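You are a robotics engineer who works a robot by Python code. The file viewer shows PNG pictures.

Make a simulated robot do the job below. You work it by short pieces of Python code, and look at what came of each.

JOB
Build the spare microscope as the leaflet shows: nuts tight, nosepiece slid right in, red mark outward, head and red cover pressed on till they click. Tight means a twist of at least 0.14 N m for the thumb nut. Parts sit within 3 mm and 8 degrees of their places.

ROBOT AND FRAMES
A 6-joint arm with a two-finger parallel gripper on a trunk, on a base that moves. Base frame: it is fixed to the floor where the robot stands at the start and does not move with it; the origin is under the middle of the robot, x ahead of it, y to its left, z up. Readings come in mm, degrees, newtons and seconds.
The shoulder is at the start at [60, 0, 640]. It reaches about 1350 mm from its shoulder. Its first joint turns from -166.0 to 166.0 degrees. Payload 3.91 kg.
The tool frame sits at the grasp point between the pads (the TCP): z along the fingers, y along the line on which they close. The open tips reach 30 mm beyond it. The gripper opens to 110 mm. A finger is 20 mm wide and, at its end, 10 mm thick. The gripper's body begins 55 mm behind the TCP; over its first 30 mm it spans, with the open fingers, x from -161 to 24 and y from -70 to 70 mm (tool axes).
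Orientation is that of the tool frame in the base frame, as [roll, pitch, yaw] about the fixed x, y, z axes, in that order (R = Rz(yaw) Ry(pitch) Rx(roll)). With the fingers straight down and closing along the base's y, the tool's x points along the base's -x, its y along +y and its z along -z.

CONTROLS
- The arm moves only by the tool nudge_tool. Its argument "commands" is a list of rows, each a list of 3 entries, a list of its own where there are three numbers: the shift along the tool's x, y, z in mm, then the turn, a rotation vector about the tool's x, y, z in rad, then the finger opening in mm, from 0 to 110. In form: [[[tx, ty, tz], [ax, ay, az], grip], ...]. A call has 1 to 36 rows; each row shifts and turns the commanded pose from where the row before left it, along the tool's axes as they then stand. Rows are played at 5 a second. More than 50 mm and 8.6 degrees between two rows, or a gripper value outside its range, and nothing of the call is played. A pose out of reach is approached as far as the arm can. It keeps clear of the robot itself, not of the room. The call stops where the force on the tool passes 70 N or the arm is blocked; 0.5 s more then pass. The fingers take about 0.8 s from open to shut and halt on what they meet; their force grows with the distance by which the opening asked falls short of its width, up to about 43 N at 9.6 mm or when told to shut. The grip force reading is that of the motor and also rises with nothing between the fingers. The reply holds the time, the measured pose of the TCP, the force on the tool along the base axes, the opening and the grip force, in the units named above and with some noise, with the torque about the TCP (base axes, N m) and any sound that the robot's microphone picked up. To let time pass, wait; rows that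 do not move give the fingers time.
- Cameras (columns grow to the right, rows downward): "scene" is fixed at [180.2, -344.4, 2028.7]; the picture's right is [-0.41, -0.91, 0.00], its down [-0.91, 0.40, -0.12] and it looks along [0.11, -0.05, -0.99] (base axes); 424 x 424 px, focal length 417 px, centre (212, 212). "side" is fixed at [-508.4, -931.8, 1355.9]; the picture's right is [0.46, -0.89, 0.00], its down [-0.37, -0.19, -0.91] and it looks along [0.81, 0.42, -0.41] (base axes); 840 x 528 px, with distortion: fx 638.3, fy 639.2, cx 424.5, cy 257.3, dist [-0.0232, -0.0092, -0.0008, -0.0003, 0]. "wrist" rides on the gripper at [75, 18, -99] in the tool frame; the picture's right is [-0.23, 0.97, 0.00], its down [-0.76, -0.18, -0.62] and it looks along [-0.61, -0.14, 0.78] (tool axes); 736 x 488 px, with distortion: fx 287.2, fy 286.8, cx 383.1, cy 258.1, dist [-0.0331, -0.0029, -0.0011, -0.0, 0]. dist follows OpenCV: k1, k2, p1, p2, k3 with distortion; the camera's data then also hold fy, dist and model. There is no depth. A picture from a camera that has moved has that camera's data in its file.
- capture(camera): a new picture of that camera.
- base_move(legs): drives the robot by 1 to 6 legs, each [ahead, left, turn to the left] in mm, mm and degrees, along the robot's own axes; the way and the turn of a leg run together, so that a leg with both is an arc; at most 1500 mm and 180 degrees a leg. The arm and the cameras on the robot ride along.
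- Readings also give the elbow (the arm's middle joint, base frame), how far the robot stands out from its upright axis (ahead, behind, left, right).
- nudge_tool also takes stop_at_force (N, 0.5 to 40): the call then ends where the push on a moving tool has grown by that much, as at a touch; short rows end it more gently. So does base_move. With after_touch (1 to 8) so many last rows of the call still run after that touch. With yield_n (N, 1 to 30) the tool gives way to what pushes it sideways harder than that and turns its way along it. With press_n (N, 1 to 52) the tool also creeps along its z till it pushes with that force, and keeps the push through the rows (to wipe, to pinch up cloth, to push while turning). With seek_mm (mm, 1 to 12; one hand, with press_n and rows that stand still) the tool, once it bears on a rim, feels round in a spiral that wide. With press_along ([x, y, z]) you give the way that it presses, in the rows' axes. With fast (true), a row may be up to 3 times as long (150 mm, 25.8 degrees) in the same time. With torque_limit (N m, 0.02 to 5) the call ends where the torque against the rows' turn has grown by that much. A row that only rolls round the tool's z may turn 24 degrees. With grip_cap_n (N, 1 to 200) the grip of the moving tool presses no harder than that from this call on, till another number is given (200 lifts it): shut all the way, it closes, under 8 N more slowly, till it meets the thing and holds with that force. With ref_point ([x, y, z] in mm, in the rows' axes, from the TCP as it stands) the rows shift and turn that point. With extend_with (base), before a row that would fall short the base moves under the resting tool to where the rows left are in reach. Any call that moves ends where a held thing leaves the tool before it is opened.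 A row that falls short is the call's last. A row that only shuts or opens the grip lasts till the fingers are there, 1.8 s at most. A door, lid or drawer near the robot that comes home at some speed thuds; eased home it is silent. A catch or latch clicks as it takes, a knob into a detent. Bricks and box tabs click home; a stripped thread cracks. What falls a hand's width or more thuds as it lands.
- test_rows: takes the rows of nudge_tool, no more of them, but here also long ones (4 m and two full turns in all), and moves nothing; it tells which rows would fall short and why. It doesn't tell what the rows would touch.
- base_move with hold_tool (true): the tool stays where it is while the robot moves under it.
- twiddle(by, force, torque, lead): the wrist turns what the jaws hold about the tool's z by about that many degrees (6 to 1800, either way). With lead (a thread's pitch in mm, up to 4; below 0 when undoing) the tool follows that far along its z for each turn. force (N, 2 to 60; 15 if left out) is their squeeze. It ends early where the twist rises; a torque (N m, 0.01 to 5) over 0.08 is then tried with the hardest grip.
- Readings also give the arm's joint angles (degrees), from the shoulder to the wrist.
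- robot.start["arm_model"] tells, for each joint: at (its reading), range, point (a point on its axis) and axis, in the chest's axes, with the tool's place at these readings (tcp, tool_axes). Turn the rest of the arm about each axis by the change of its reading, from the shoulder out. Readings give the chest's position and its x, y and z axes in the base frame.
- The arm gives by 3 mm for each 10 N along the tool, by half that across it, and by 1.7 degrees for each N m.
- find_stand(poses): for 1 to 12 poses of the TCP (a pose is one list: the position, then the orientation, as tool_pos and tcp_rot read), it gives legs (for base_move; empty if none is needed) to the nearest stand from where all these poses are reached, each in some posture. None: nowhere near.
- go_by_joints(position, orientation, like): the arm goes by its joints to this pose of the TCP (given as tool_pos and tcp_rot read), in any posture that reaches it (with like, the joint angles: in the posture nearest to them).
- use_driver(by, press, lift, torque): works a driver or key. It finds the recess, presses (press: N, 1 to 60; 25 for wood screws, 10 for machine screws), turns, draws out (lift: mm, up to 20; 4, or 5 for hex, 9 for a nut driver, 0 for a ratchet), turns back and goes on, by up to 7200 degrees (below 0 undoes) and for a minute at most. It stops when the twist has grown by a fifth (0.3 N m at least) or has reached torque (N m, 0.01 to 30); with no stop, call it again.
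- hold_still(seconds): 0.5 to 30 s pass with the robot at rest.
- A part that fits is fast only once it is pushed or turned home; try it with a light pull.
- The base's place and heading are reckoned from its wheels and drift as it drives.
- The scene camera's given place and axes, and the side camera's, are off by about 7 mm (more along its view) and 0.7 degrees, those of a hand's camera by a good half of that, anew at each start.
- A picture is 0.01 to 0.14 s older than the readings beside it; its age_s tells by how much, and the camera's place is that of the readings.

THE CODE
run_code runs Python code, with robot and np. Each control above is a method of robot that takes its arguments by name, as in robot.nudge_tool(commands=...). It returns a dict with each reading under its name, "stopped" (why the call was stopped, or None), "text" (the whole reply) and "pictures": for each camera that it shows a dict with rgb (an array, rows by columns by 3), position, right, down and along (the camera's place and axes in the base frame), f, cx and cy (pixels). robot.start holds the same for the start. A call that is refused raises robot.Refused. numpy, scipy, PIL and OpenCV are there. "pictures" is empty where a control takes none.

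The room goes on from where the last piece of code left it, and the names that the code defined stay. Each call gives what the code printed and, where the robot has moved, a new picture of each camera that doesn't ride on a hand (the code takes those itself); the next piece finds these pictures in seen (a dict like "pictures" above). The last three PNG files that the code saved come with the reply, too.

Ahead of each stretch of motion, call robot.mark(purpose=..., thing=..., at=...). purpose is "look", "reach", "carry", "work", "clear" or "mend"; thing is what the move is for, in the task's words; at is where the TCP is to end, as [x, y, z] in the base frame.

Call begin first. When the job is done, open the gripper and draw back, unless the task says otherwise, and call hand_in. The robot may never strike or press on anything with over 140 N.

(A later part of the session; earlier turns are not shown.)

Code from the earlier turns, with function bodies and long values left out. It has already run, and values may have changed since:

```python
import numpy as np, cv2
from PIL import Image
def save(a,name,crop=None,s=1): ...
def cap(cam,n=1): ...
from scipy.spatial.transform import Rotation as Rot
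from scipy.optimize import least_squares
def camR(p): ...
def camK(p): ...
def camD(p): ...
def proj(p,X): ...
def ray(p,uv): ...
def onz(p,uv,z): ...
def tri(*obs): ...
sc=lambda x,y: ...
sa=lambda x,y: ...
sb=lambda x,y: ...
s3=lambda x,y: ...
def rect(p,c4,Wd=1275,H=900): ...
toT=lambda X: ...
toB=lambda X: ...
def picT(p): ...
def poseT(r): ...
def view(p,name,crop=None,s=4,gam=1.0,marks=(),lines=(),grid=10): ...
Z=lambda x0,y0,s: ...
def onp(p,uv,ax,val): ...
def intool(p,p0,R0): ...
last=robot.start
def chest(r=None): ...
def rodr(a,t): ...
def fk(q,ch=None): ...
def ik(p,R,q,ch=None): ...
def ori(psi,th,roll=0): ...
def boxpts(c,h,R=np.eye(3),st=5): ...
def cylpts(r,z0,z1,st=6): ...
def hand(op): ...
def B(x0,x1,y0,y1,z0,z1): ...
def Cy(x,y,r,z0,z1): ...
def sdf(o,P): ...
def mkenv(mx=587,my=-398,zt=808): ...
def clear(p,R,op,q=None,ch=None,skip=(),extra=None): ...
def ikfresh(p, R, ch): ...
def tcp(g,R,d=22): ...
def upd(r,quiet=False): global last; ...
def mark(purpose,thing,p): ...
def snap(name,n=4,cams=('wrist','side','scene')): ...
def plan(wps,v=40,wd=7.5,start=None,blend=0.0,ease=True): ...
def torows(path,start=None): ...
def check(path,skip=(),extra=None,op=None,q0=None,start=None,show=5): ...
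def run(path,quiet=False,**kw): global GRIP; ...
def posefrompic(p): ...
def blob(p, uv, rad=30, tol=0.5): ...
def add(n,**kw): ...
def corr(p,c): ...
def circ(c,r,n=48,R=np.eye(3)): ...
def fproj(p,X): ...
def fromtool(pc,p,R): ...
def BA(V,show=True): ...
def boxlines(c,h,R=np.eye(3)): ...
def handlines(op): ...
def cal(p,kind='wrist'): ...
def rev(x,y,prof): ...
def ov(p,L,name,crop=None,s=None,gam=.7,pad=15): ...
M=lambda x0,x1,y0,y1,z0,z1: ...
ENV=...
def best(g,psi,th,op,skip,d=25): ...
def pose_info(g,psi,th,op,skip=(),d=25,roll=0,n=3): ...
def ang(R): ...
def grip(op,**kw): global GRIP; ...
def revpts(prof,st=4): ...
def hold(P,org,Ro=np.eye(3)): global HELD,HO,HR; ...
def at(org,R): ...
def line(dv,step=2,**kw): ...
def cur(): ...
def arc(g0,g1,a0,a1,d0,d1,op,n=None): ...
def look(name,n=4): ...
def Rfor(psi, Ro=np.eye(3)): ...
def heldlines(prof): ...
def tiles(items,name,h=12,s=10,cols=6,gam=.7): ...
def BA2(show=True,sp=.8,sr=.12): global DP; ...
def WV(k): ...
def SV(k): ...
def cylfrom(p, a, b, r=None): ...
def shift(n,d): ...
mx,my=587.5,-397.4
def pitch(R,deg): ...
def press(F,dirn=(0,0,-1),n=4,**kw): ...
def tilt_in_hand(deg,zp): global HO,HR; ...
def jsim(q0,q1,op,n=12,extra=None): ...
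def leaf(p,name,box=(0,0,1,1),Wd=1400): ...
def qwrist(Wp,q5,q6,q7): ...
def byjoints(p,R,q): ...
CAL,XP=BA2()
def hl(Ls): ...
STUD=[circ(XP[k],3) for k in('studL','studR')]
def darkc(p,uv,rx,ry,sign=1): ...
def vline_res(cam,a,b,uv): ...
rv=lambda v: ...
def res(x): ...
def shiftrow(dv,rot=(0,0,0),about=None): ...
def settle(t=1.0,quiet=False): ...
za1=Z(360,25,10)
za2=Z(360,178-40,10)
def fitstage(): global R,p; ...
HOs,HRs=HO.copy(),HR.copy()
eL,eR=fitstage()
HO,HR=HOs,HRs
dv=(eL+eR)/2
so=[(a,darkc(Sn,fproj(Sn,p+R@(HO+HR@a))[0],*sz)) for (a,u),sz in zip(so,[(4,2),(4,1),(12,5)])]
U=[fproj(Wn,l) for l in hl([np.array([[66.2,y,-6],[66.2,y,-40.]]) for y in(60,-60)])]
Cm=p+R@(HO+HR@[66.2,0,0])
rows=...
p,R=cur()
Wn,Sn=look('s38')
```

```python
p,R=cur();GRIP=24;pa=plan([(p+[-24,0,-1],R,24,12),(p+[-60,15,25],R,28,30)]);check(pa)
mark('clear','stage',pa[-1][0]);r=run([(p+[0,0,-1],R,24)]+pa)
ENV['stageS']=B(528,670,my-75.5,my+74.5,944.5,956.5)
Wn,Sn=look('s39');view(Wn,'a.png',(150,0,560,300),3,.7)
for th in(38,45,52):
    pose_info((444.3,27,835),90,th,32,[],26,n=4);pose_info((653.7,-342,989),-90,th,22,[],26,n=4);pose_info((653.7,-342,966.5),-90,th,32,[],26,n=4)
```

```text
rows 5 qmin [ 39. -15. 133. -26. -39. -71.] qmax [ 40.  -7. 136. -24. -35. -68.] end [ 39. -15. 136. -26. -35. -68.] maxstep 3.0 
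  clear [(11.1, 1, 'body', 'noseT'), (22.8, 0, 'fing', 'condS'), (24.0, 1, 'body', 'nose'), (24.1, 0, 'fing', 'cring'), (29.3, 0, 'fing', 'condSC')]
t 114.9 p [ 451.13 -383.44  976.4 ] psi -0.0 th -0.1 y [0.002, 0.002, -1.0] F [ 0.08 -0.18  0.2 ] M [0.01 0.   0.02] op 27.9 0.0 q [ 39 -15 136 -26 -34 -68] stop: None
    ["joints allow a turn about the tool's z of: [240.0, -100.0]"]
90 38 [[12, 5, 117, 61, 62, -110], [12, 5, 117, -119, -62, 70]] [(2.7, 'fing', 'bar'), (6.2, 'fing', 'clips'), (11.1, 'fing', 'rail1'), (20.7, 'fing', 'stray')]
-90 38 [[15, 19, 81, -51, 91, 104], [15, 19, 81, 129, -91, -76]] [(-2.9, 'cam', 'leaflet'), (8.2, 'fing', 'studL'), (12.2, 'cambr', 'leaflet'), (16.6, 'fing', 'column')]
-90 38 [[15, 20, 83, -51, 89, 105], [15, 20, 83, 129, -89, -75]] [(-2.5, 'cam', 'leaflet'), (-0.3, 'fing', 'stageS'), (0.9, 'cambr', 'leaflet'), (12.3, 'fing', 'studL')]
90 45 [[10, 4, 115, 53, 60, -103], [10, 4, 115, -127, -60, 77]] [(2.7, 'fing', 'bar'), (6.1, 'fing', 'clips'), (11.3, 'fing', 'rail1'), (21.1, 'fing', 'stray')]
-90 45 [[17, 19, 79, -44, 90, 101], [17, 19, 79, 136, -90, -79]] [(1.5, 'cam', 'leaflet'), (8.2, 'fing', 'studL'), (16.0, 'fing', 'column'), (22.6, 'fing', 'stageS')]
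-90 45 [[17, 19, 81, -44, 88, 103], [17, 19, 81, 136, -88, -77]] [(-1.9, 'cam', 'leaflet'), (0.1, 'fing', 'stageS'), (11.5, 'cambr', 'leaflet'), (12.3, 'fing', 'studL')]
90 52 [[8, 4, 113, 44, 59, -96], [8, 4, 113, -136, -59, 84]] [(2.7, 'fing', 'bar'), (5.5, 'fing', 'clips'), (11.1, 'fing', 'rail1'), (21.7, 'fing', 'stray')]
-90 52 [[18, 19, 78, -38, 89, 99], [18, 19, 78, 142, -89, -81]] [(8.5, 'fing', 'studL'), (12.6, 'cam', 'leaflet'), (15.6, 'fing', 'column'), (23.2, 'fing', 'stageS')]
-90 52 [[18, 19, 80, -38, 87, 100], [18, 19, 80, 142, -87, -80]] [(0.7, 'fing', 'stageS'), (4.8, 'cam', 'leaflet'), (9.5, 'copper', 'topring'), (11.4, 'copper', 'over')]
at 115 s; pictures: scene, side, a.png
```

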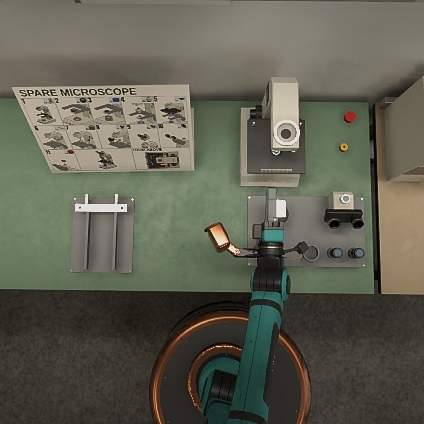

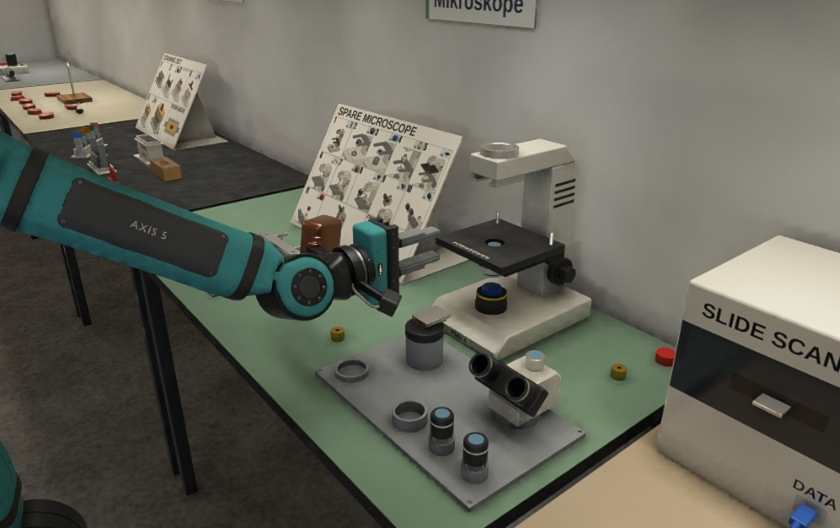

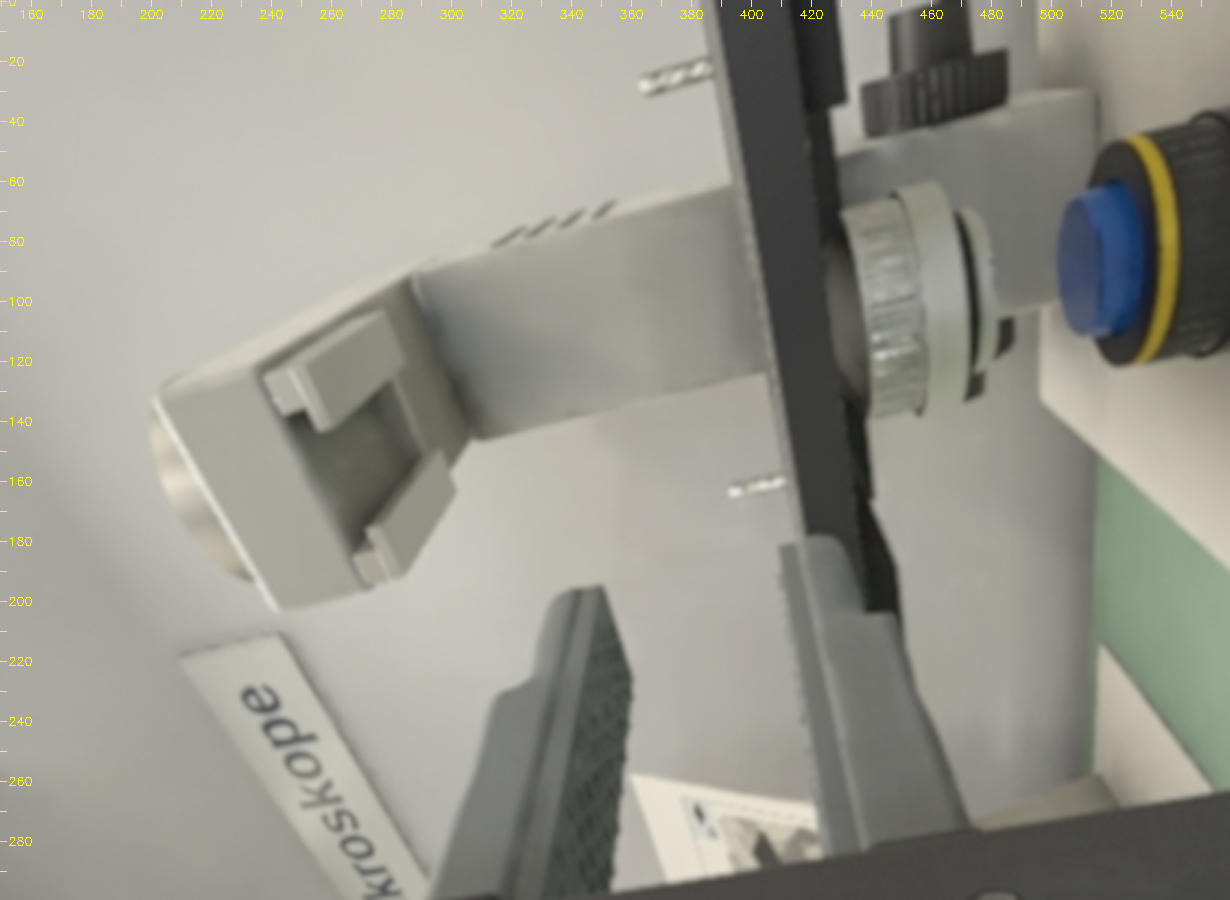

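```python
TL,TR,BL,BR=[XP['leaf'+k] for k in('TL','TR','BL','BR')];ey=(TL-TR+BL-BR)/2;ez=(TL+TR-BL-BR)/2;Rl_=np.array([np.cross(ey,ez),ey,ez]);Rl_=(Rl_/np.linalg.norm(Rl_,axis=1)[:,None]).T
ENV['leaflet']=('b',(TL+TR+BL+BR)/4+2*Rl_[:,0],np.array([3,np.linalg.norm(ey)/2+1,np.linalg.norm(ez)/2+1]),Rl_);print(TR,BR)
pose_info((653.7,-343.5,966.5),-90,52,32,[],26,n=5)
Rb=ori(90.3,52);gb=np.array([444.4,28.5,835.3]);pb_=tcp(gb,Rb,26);pre=pb_-45*Rb[:,2]+[0,0,25]
qA=[q for q in ikfresh(pre,Rb,chest()) if q[5]>0][0];print(qA);jsim(last['joint angles'],qA,28,10)
```

```text
[ 714.94 -174.22 1063.61] [ 566.14 -180.19  803.3 ]
-90 52 [[18, 19, 80, -38, 87, 100], [18, 19, 80, 142, -87, -80]] [(0.7, 'fing', 'stageS'), (6.6, 'cam', 'leaflet'), (9.1, 'copper', 'topring'), (11.4, 'copper', 'over'), (12.3, 'fing', 'studL')]
[ 10.28   1.33   0.   109.68  41.35  65.12 -92.91]
0.0 [ 451. -380.  979.] [-0. -0.] [-0. -1. -0.] [(45.9, 'body', 'noseT'), (47.2, 'fing', 'stageS')]
0.1 [ 474. -379.  965.] [-4.  7.] [-0.1 -1.  -0. ] [(25.6, 'fing', 'stageS'), (32.8, 'body', 'noseT')]
0.2 [ 492. -368.  948.] [-5. 15.] [-0.1 -1.  -0.1] [(1.9, 'fing', 'stageS'), (24.9, 'fing', 'forkL')]
0.3 [ 505. -348.  930.] [-5. 24.] [-0.2 -1.  -0.1] [(-1.6, 'fing', 'stageS'), (0.6, 'fing', 'forkL')]
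0.4 [ 513. -318.  912.] [-3. 33.] [-0.2 -1.  -0.2] [(7.3, 'fing', 'stageS'), (13.1, 'fing', 'forkL')]
0.5 [ 516. -279.  897.] [ 2. 41.] [-0.2 -1.  -0.2] [(25.3, 'body', 'stageS'), (30.6, 'fing', 'stageS')]
0.6 [ 513. -233.  887.] [12. 49.] [-0.2 -0.9 -0.3] [(44.2, 'body', 'stageS'), (46.5, 'fing', 'table')]
0.7 [ 503. -181.  883.] [27. 56.] [-0.1 -0.9 -0.4] [(43.2, 'fing', 'table'), (54.4, 'fing', 'leaflet')]
0.8 [ 489. -126.  886.] [48. 59.] [-0.1 -0.9 -0.4] [(48.4, 'fing', 'table'), (208.2, 'fore', 'table')]
0.9 [469. -69. 897.] [71. 57.] [-0.  -0.9 -0.5] [(216.7, 'fore', 'table'), (255.8, 'upper', 'table')]
1.0 [445. -15. 916.] [90. 52.] [ 0.  -0.8 -0.6] [(56.1, 'fing', 'bar'), (224.8, 'fore', 'table')]
at 115 s; pictures: none, as the robot has not moved
```

```python
q1=qwrist([225,-215,1035],0,-22,-82);p1,R1=fk(q1)[:2]
pa=plan([(p1,R1,32)],v=45);q=check(pa);jsim(q,qA,32,6)
```

```text
rows 6 qmin [ 13. -20. 134. -26. -34. -82.] qmax [ 39. -15. 137.  -0. -22. -68.] end [ 13. -20. 134.  -0. -22. -82.] maxstep 7.0 
  clear [(46.6, 0, 'body', 'noseT'), (48.0, 0, 'fing', 'stageS'), (69.1, 0, 'fing', 'noseT'), (126.1, 0, 'fore', 'table')]
0.0 [ 426. -175. 1029.] [11.  2.] [ 0.2 -1.  -0.1] []
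0.17 [ 455. -167.  992.] [11. 16.] [ 0.1 -1.  -0.2] []
0.33 [ 471. -149.  957.] [14. 30.] [ 0.1 -1.  -0.3] [(283.2, 'upper', 'table')]
0.5 [ 475. -122.  929.] [23. 42.] [ 0.  -0.9 -0.4] [(277.9, 'upper', 'table')]
0.67 [470. -88. 912.] [39. 52.] [ 0.  -0.9 -0.4] [(220.0, 'fore', 'table'), (271.3, 'upper', 'table')]
0.83 [459. -51. 907.] [64. 56.] [ 0.  -0.9 -0.5] [(223.6, 'fore', 'table'), (262.2, 'upper', 'table')]
1.0 [445. -15. 916.] [90. 52.] [ 0.  -0.8 -0.6] [(56.2, 'fing', 'bar'), (224.8, 'fore', 'table')]
at 115 s; pictures: none, as the robot has not moved
```

```python
q1=qwrist([225,-215,1015],0,-18,-82);p1,R1=fk(q1)[:2]
mark('reach','clip bar',pb_);pa=plan([(p1,R1,32)],v=45);run(pa)
byjoints(pre,Rb,qA)
Wn,Sn=look('s40')
BL_=boxlines([0,0,-3.75],[11,73.5,3.75])+[circ([0,60,0],3.5),circ([0,-60,0],3.5)]+boxlines([-25.5,42.5,-3.75],[14.5,3.5,3.75])+boxlines([-25.5,-42.5,-3.75],[14.5,3.5,3.75])
Bo=np.array([444.1,83.1,832.5]);RB=rv([0,0,180.3])
ov(Wn,[l@RB.T+Bo for l in BL_],'a.png',pad=25);
```

```text
t 117.1 p [ 426.07 -172.44  986.1 ] psi 11.2 th 8.3 y [-0.167, 0.105, -0.98] F [-0.45 -0.21  0.1 ] M [ 0.02  0.02 -0.01] op 30.8 0.1 q [ 12 -19 135   2 -18 -84] stop: None
    ["joints allow a turn about the tool's z of: [260.0, -90.0]"]
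t 120.2 p [443.79 -16.   916.4 ] psi 90.0 th 52.0 y [-1.0, -0.002, -0.001] F [ 0.55 -0.96  0.5 ] M [0.03 0.03 0.  ] op 30.8 0.0 q [ 10   1 110  41  65 -93] stop: None
a.png crop [298, 78, 435, 236] s 6
at 120 s; pictures: scene, side, a.png
```

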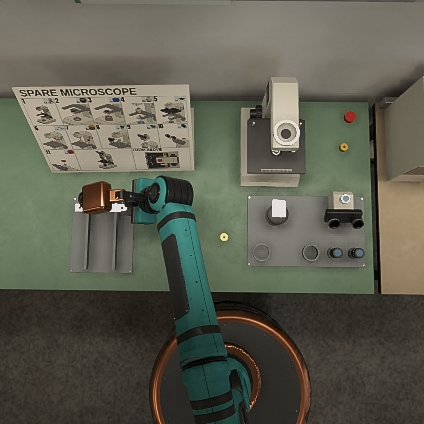

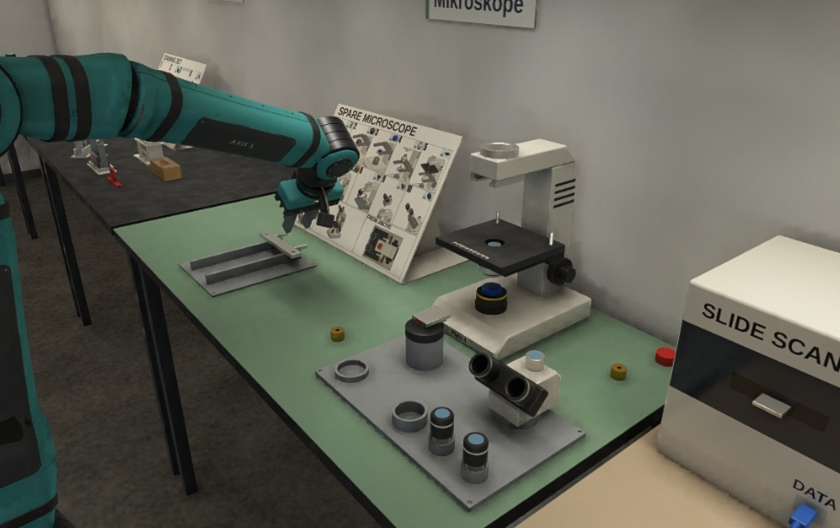

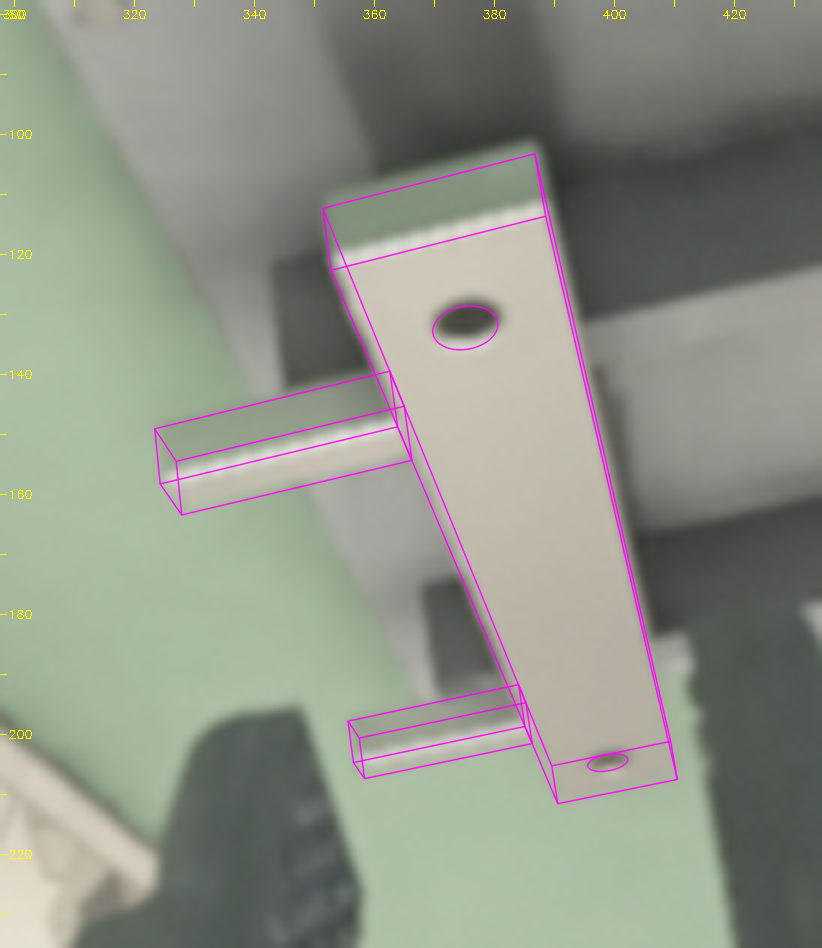

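```python
Rb=ori(90.3,53);gb=np.array([444.1,26.3,832]);pb_=tcp(gb,Rb,26)
ENV['bar']=B(433,455,8,158,824.5,832.5);ENV['clips']=B(455,484,37,129,824.5,832.5)
pa=plan([(pb_+[0,-3,8],Rb,32,22),(pb_,Rb,32,4)]);check(pa);r=run(pa);print(pb_)
grip(0)
BAR=np.vstack([boxpts([0,0,-4],[11,75,4]),boxpts([-25.5,42.5,-4],[14.5,3.5,4]),boxpts([-25.5,-42.5,-4],[14.5,3.5,4])])
BL_=boxlines([0,0,-4],[11,75,4])+[circ([0,60,0],3.5),circ([0,-60,0],3.5)]+boxlines([-25.5,42.5,-4],[14.5,3.5,4])+boxlines([-25.5,-42.5,-4],[14.5,3.5,4])
p,R=cur();hold(BAR,Bo-R[:,1]*((Bo-p)@R[:,1])+[0,-.5,0],rv([0,0,ang(R)[0]+90]));del ENV['bar'],ENV['clips']
W41,_=look('s41');a=ov(W41,hl(BL_),None,(290,150,430,260),6)
mark('carry','clip bar',[653.7,-325,987]);r=line([0,0,15],5)
Wn,Sn=look('s42');b=ov(Wn,hl(BL_),None,(290,150,430,260),6);Image.fromarray(np.hstack([a,b])).save('a.png');ov(Sn,hl(BL_),'b.png',pad=15);
```

```text
rows 6 qmin [  8.   1. 110.  41.  59. -95.] qmax [ 10.   4. 113.  43.  65. -93.] end [  8.   4. 113.  43.  59. -95.] maxstep 2.0 
  clear [(2.3, 5, 'fing', 'clips'), (4.8, 4, 'fing', 'bar'), (9.1, 5, 'fing', 'rail1'), (18.8, 5, 'fing', 'stray'), (21.8, 5, 'fing', 'table')]
t 121.7 p [445.37  10.21 852.9 ] psi 90.4 th 52.9 y [-1.0, -0.004, 0.003] F [-0.2   0.68 -0.4 ] M [0.   0.01 0.01] op 30.8 0.1 q [  8   4 113  43  59 -95] stop: None
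    ["joints allow a turn about the tool's z of: [260.0, -70.0]"]
[444.18  10.65 852.76]
t 122.6 p [445.42  10.34 852.6 ] psi 90.8 th 52.9 y [-1.0, -0.011, 0.003] F [-0.31 -0.03 -0.9 ] M [ 0.03 -0.01 -0.03] op 21.2 43.4 q [  8   4 113  42  59 -95] stop: None
    ['mean force: [0.08, 0.06, -0.05]', "joints allow a turn about the tool's z of: [260.0, -70.0]"]
held origin in tool [-45.51   0.01  59.63]
t 123.6 p [444.79  10.28 867.2 ] psi 90.8 th 53.1 y [-1.0, -0.011, 0.003] F [-0.32 -0.26 -0.5 ] M [-0.08 -0.01  0.02] op 21.2 43.5 q [  7   4 112  42  60 -94] stop: None
    ["joints allow a turn about the tool's z of: [260.0, -70.0]"]
b.png crop [242, 209, 322, 266] s 10
at 124 s; pictures: scene, side, a.png, b.png
```

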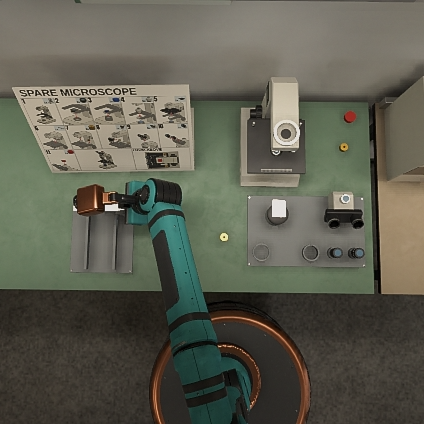

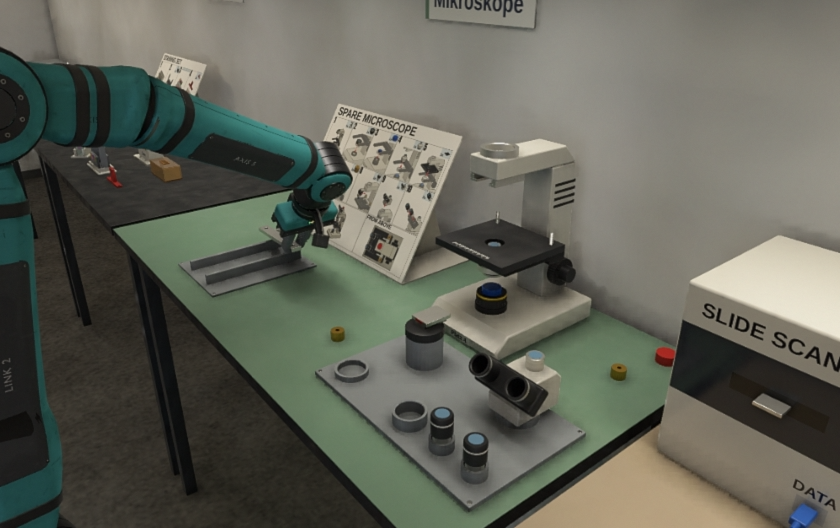

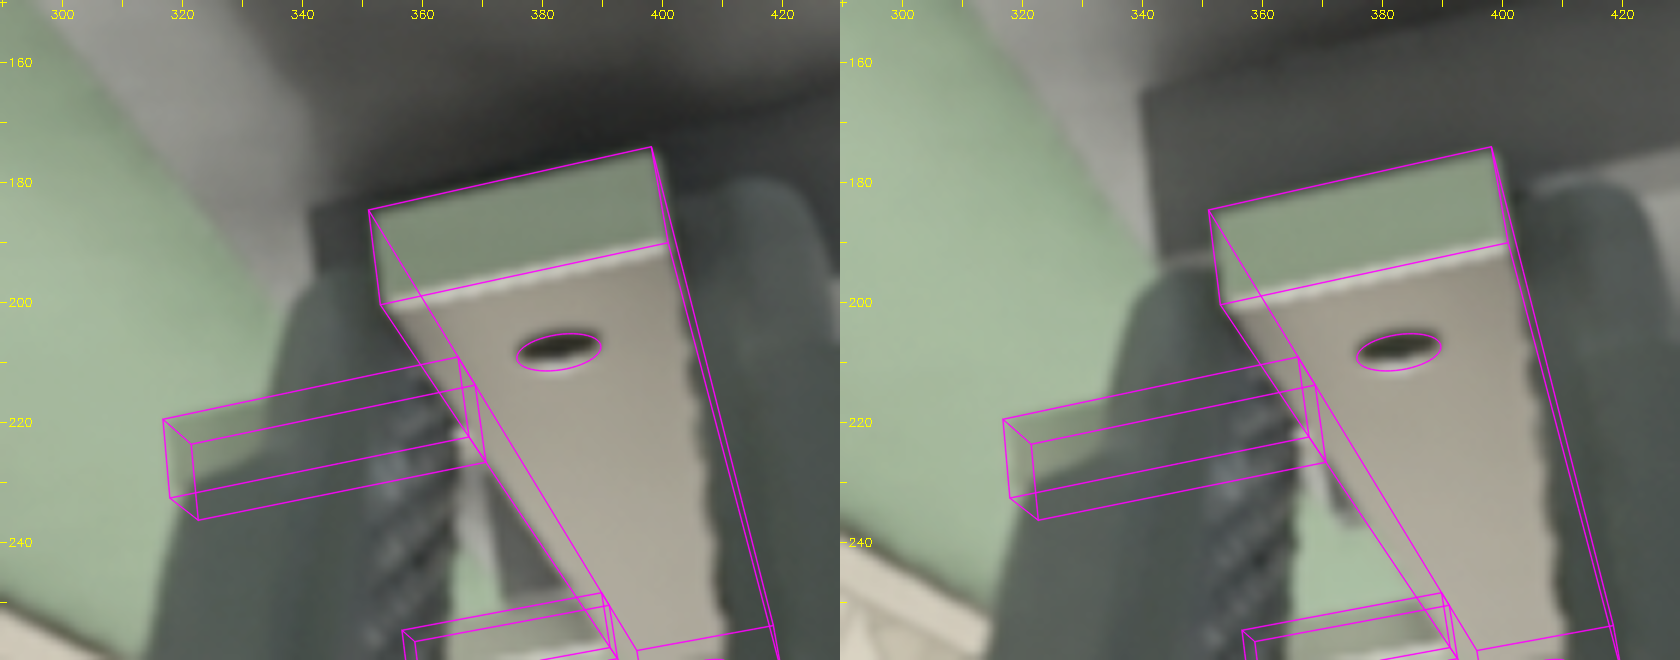

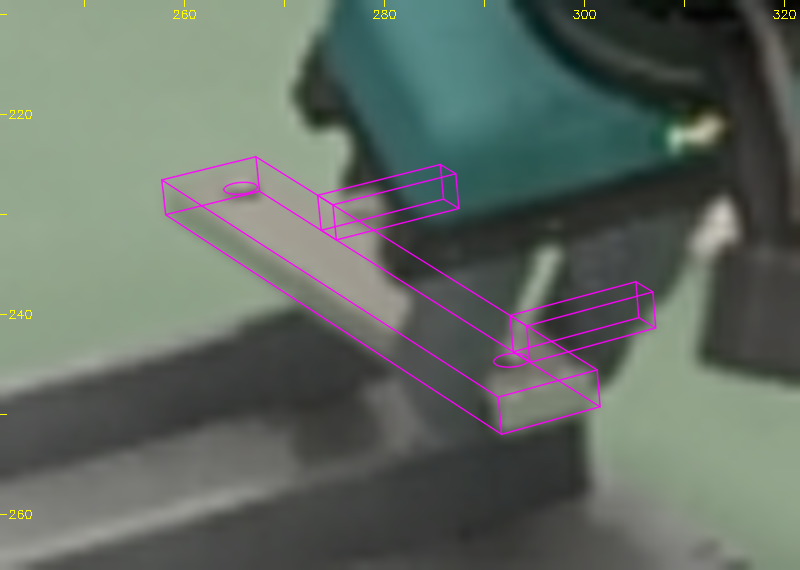

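```python
myaw=.5;Rm=rv([0,0,myaw]);Rp=Rm@HR.T;SM=np.array([653.7,-398.0,0])
gp=lambda g,R:tcp(g,R,26)
pa=plan([(gp([435,-20,890],Rfor(65)),Rfor(65),0),(gp([440,-150,965],Rfor(-10)),Rfor(-10),0),(at(SM+[-85,10,1002],Rp),Rp,0),(at(SM+[-6,0,990],Rp),Rp,0,20),(at(SM+[0,0,988],Rp),Rp,0,2.5)],blend=1.2);check(pa,extra=HELD,op=22,show=7)
r=run(pa)
Wn,Sn=look('s43');p,R=cur();print(p+R@HO,Rot.from_matrix(R@HR).as_euler('xyz',degrees=True))
AXL=[np.array([[0,y,0],[0,y,-30.]]) for y in(60,-60)]
ov(Wn,hl(BL_+AXL)+STUD,'a.png',(320,130,440,280),7,.7);ov(Sn,hl(BL_+AXL)+STUD,'b.png',pad=12,s=13,gam=.7);
```

```text
rows 32 qmin [  5. -13.  78. -38.  37. -94.] qmax [ 18.  18. 119.  42.  88. 100.] end [ 18.  18.  78. -37.  88.  98.] maxstep 13.0 
  clear [(4.7, 31, 'held', 'studL'), (4.7, 31, 'held', 'studR'), (4.8, 29, 'fing', 'studL'), (13.4, 31, 'held', 'column'), (14.0, 31, 'cam', 'leaflet'), (16.0, 18, 'held', 'stageS'), (16.4, 31, 'fing', 'column')]
t 131.1 p [ 653.35 -326.56 1007.2 ] psi -89.4 th 53.0 y [1.0, 0.002, 0.006] F [ 0.46 -0.78 -1.2 ] M [ 0.04  0.01 -0.01] op 21.2 43.4 q [ 18  18  78 -37  88  99] stop: None
    ["joints allow a turn about the tool's z of: [70.0, -270.0]"]
[ 653.65 -398.8   986.97] [ 0.1  -0.16  0.14]
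a.png crop [320, 130, 440, 280] s 7
b.png crop [474, 189, 576, 255] s 13
at 131 s; pictures: scene, side, a.png, b.png
```

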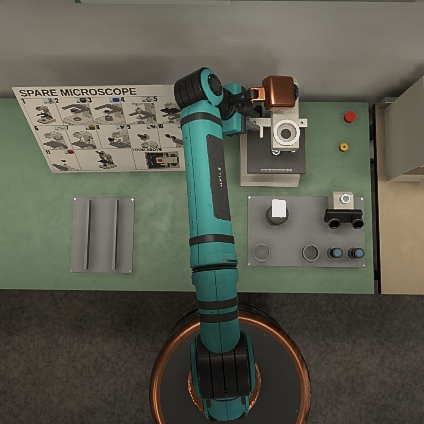

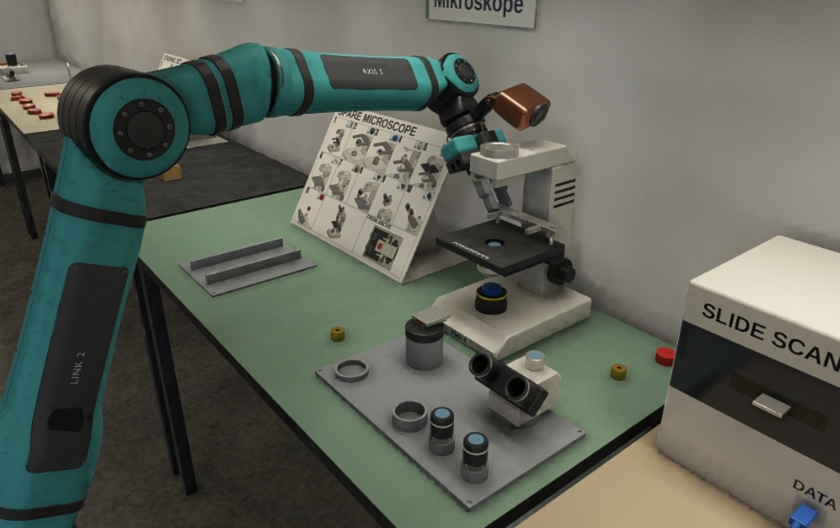

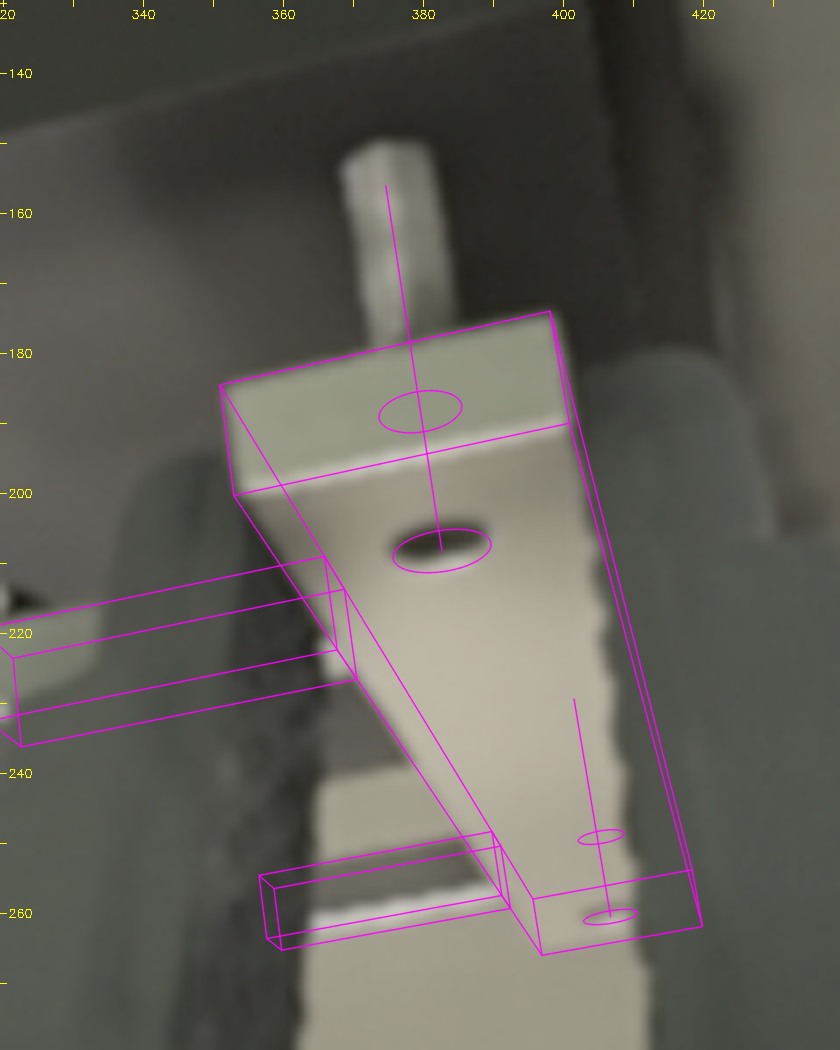

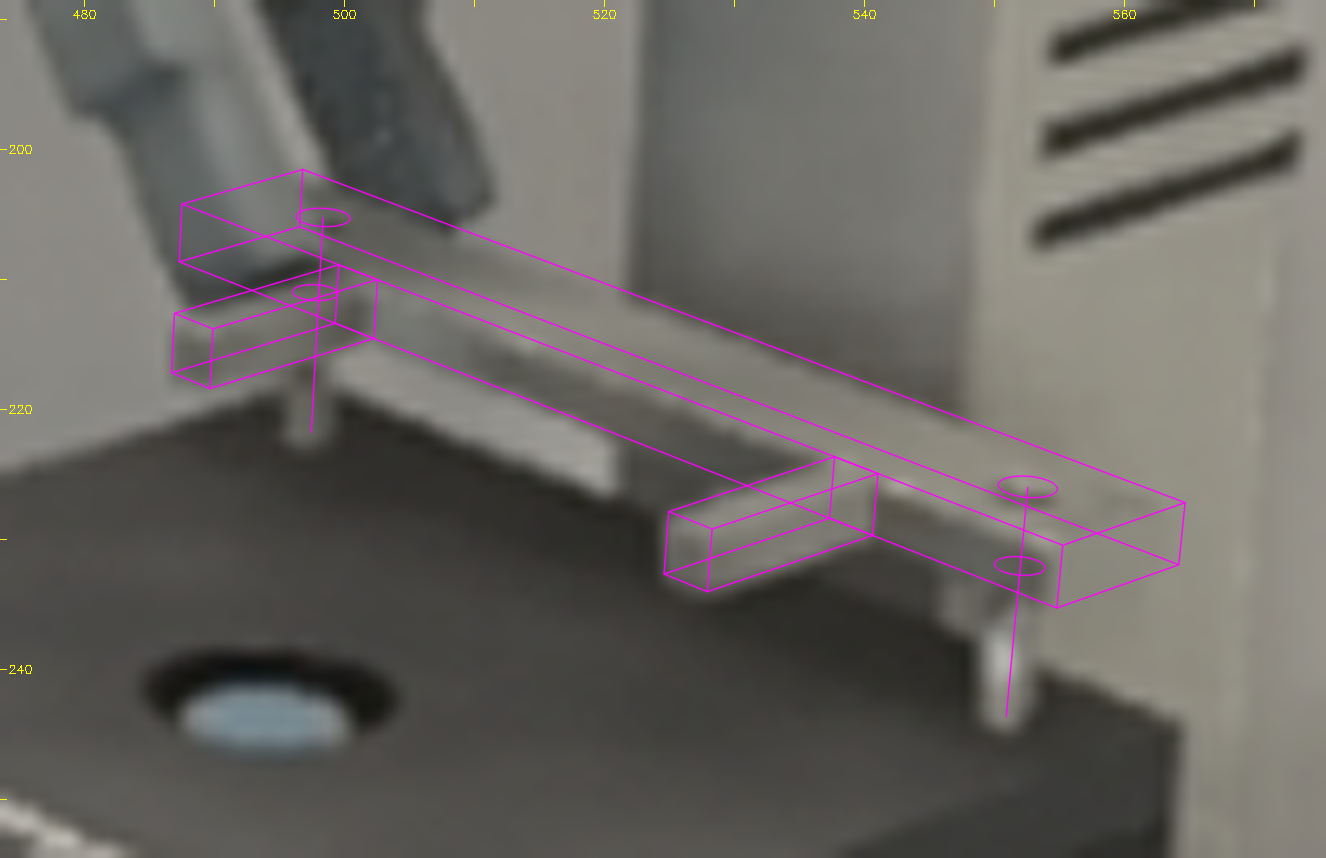

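```python
u=darkc(Sn,(552.3,225.8),3,1);print(u,vline_res(Sn,XP['studR'],XP['studR']+[0,0,30],u))
a=view(Sn,None,(535,215,572,250),22,1.0);a=np.clip((a.astype(float)-70)*3,0,255).astype(np.uint8);Image.fromarray(a).save('a.png')
```

```text
[552.22 226.85] -0.2093821938223644
at 131 s; pictures: a.png
```

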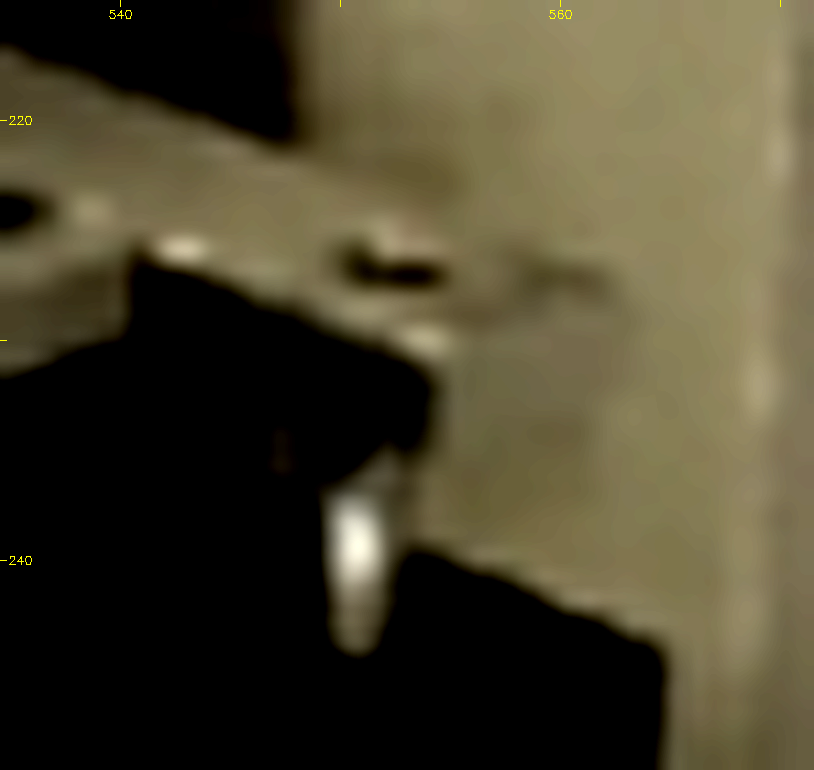

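```python
r=press(2,n=12);p,R=cur();print(p+R@HO)
Wn,Sn=look('s44');ov(Wn,hl(BL_+AXL),'a.png',(320,130,440,280),5,.7);ov(Sn,hl(BL_+AXL),'b.png',pad=12,s=10,gam=.7);
```

```text
t 133.7 p [ 651.95 -324.45 1004.7 ] psi -89.0 th 52.6 y [1.0, 0.006, 0.008] F [ 2.38 -1.11  1.8 ] M [-0.07 -0.1   0.1 ] op 21.2 43.0 q [ 18  18  79 -37  88  99] stop: None
    ['mean force: [0.79, -1.0, 0.41]', "joints allow a turn about the tool's z of: [70.0, -270.0]"]
[ 652.58 -396.82  984.98]
a.png crop [320, 130, 440, 280] s 5
b.png crop [473, 190, 575, 256] s 10
at 134 s; pictures: scene, side, a.png, b.png
```

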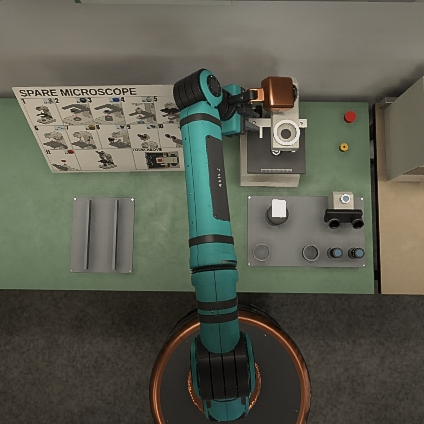

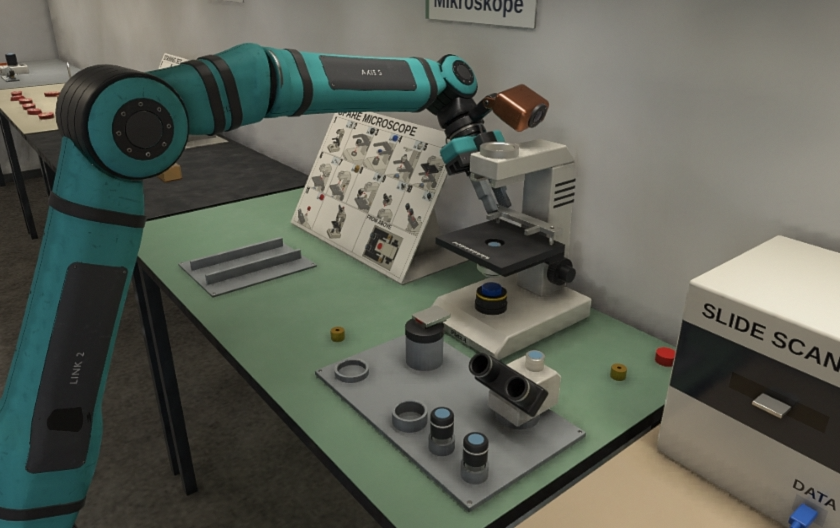

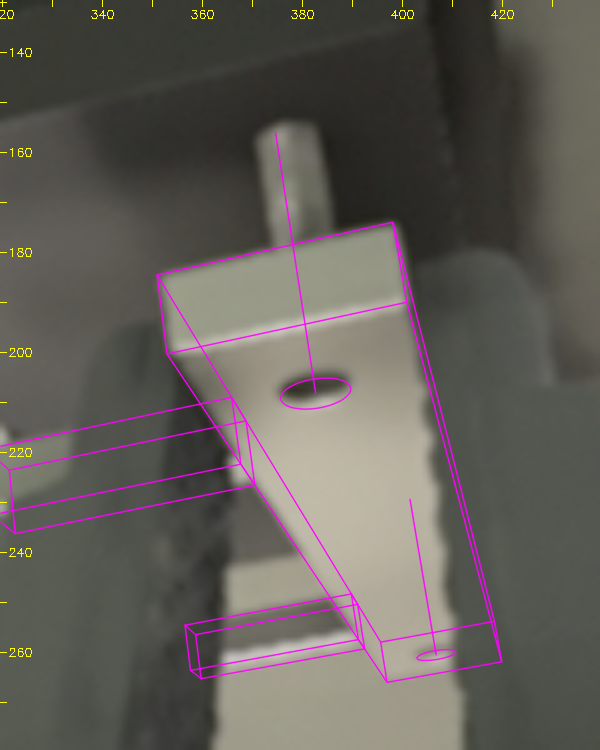

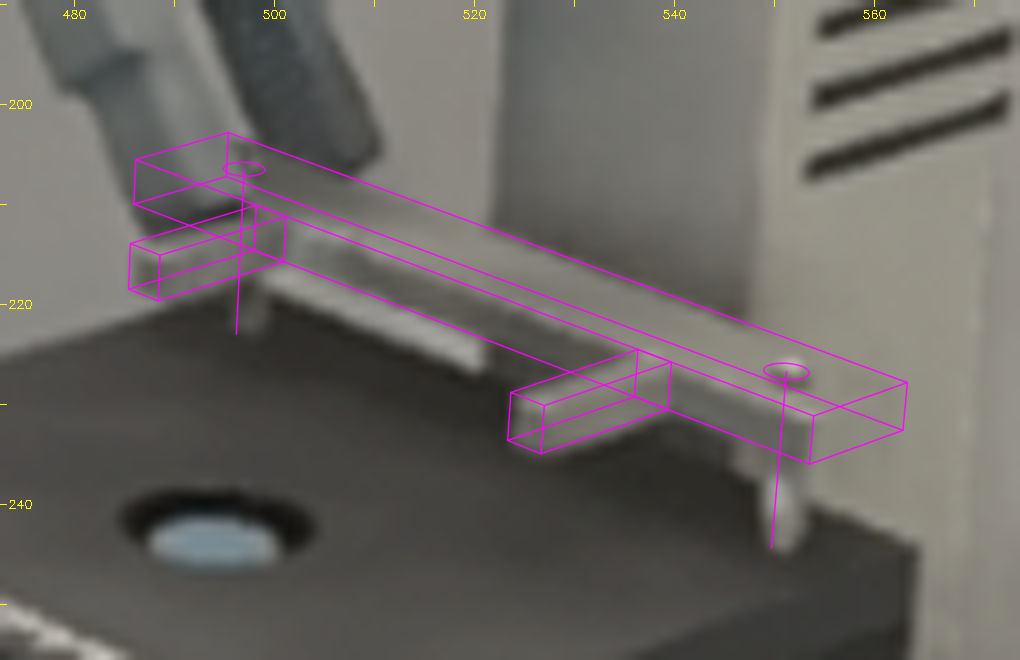

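```python
p,R=cur();dn=(R.T@[0,0,-1.]).tolist();Z0=[[0,0,0],[0,0,0],0]
r=upd(robot.nudge_tool(commands=[[(R.T@[.3,-.35,0]).tolist(),[0,0,0],0]]*4+[Z0]*8,press_n=2.5,press_along=dn));p,R=cur();print(p+R@HO)
Wn,Sn=look('s45');ov(Wn,hl(BL_+AXL),'a.png',(320,130,440,280),5,.7);ov(Sn,hl(BL_+AXL),'b.png',pad=12,s=10,gam=.7);
```

```text
t 136.5 p [ 655.12 -325.87  997.6 ] psi -89.4 th 53.0 y [1.0, 0.005, 0.004] F [ 0.11  1.7  -0.8 ] M [0.03 0.   0.01] op 21.2 42.9 q [ 18  18  79 -37  87  99] stop: None
    ['mean force: [0.68, 1.45, -0.19]', "joints allow a turn about the tool's z of: [70.0, -270.0]"]
[ 655.56 -398.1   977.37]
a.png crop [320, 130, 440, 280] s 5
b.png crop [474, 194, 576, 260] s 10
at 136 s; pictures: scene, side, a.png, b.png
```

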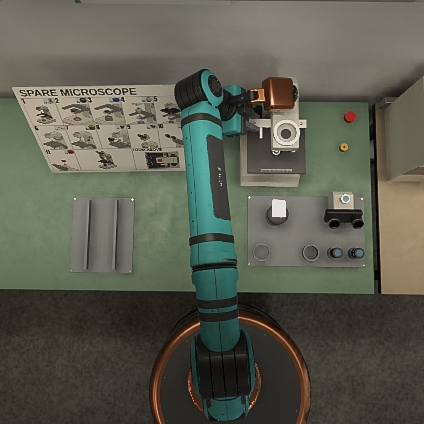

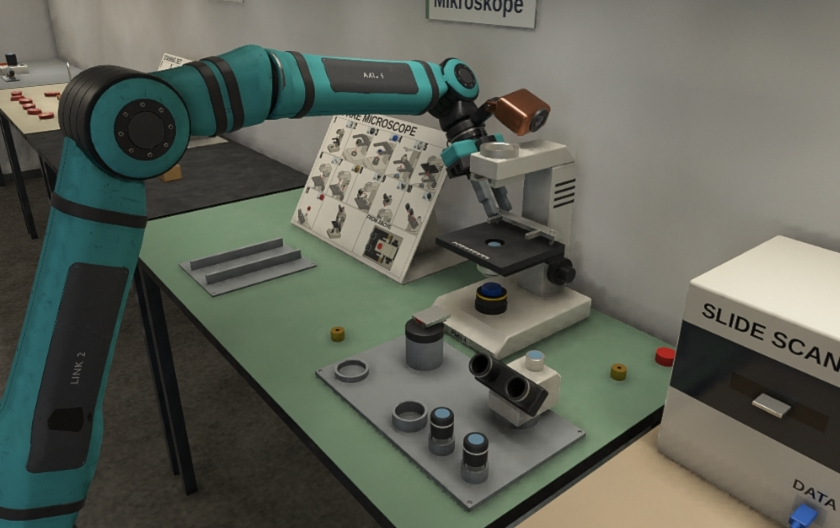

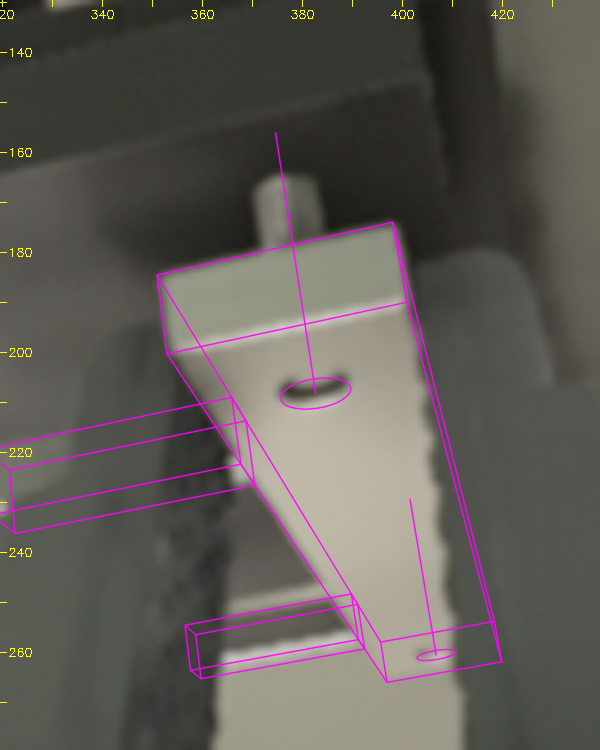

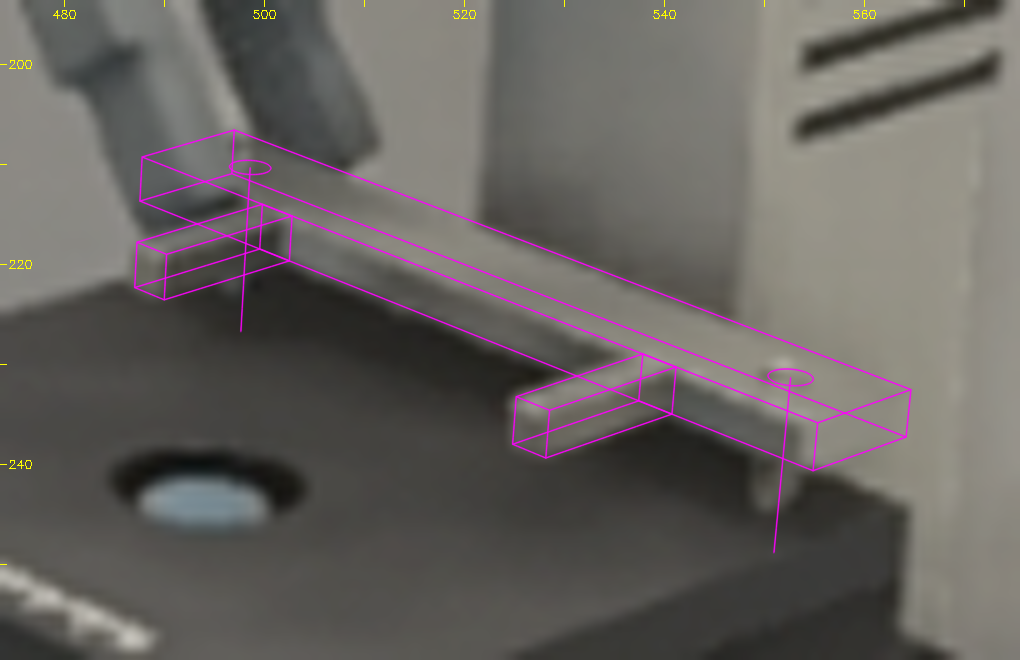

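```python
r=line([0,.3,-11.5],1.5,stop_at_force=4);p,R=cur();o=p+R@HO;print(o,clear(p,R,32)[:4])
if o[2]<969:
    GRIP=32;pa=plan([(p+[-1,3,24],R,32,12),(p+[-60,25,45],R,34,30)],blend=.3);check(pa)
    mark('clear','clip bar',pa[-1][0]);r=run([(p+[0,0,.5],R,32)]+pa)
    ENV['barS']=B(642.7,664.7,my-75.5,my+74.5,956.5,964.5);ENV['clipL']=B(613,643,my+38.5,my+45.5,956.5,964.5);ENV['clipR']=B(613,643,my-46.5,my-39.5,956.5,964.5)
Wn,Sn=look('s46');L=[l@Rm.T+SM+[0,0,964.5] for l in BL_]
ov(Wn,L+STUD,'a.png',pad=20);ov(Sn,L,'b.png',pad=15,s=10,gam=.7);
```

```text
t 137.9 p [ 654.78 -325.36  994.  ] psi -89.3 th 53.2 y [1.0, 0.007, 0.004] F [ 0.48  2.09 -1.9 ] M [ 0.14 -0.04  0.  ] op 21.2 43.1 q [ 18  18  79 -37  87 100] stop: stopped in row 5: the force on the tool changed by as much as was asked; the commanded pose now lies on the row's line, as far along as the tool got
    ["joints allow a turn about the tool's z of: [70.0, -270.0]", "stopped in row 5: the force on the tool changed by as much as was asked; the commanded pose now lies on the row's line, as far along as the tool got"]
[ 655.35 -397.52  973.52] [(6.9, 'cam', 'leaflet'), (7.4, 'fing', 'stageS'), (11.1, 'copper', 'topring'), (12.4, 'fing', 'studL')]
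a.png crop [292, 137, 436, 285] s 6
b.png crop [470, 198, 578, 263] s 10
at 138 s; pictures: scene, side, a.png, b.png
```

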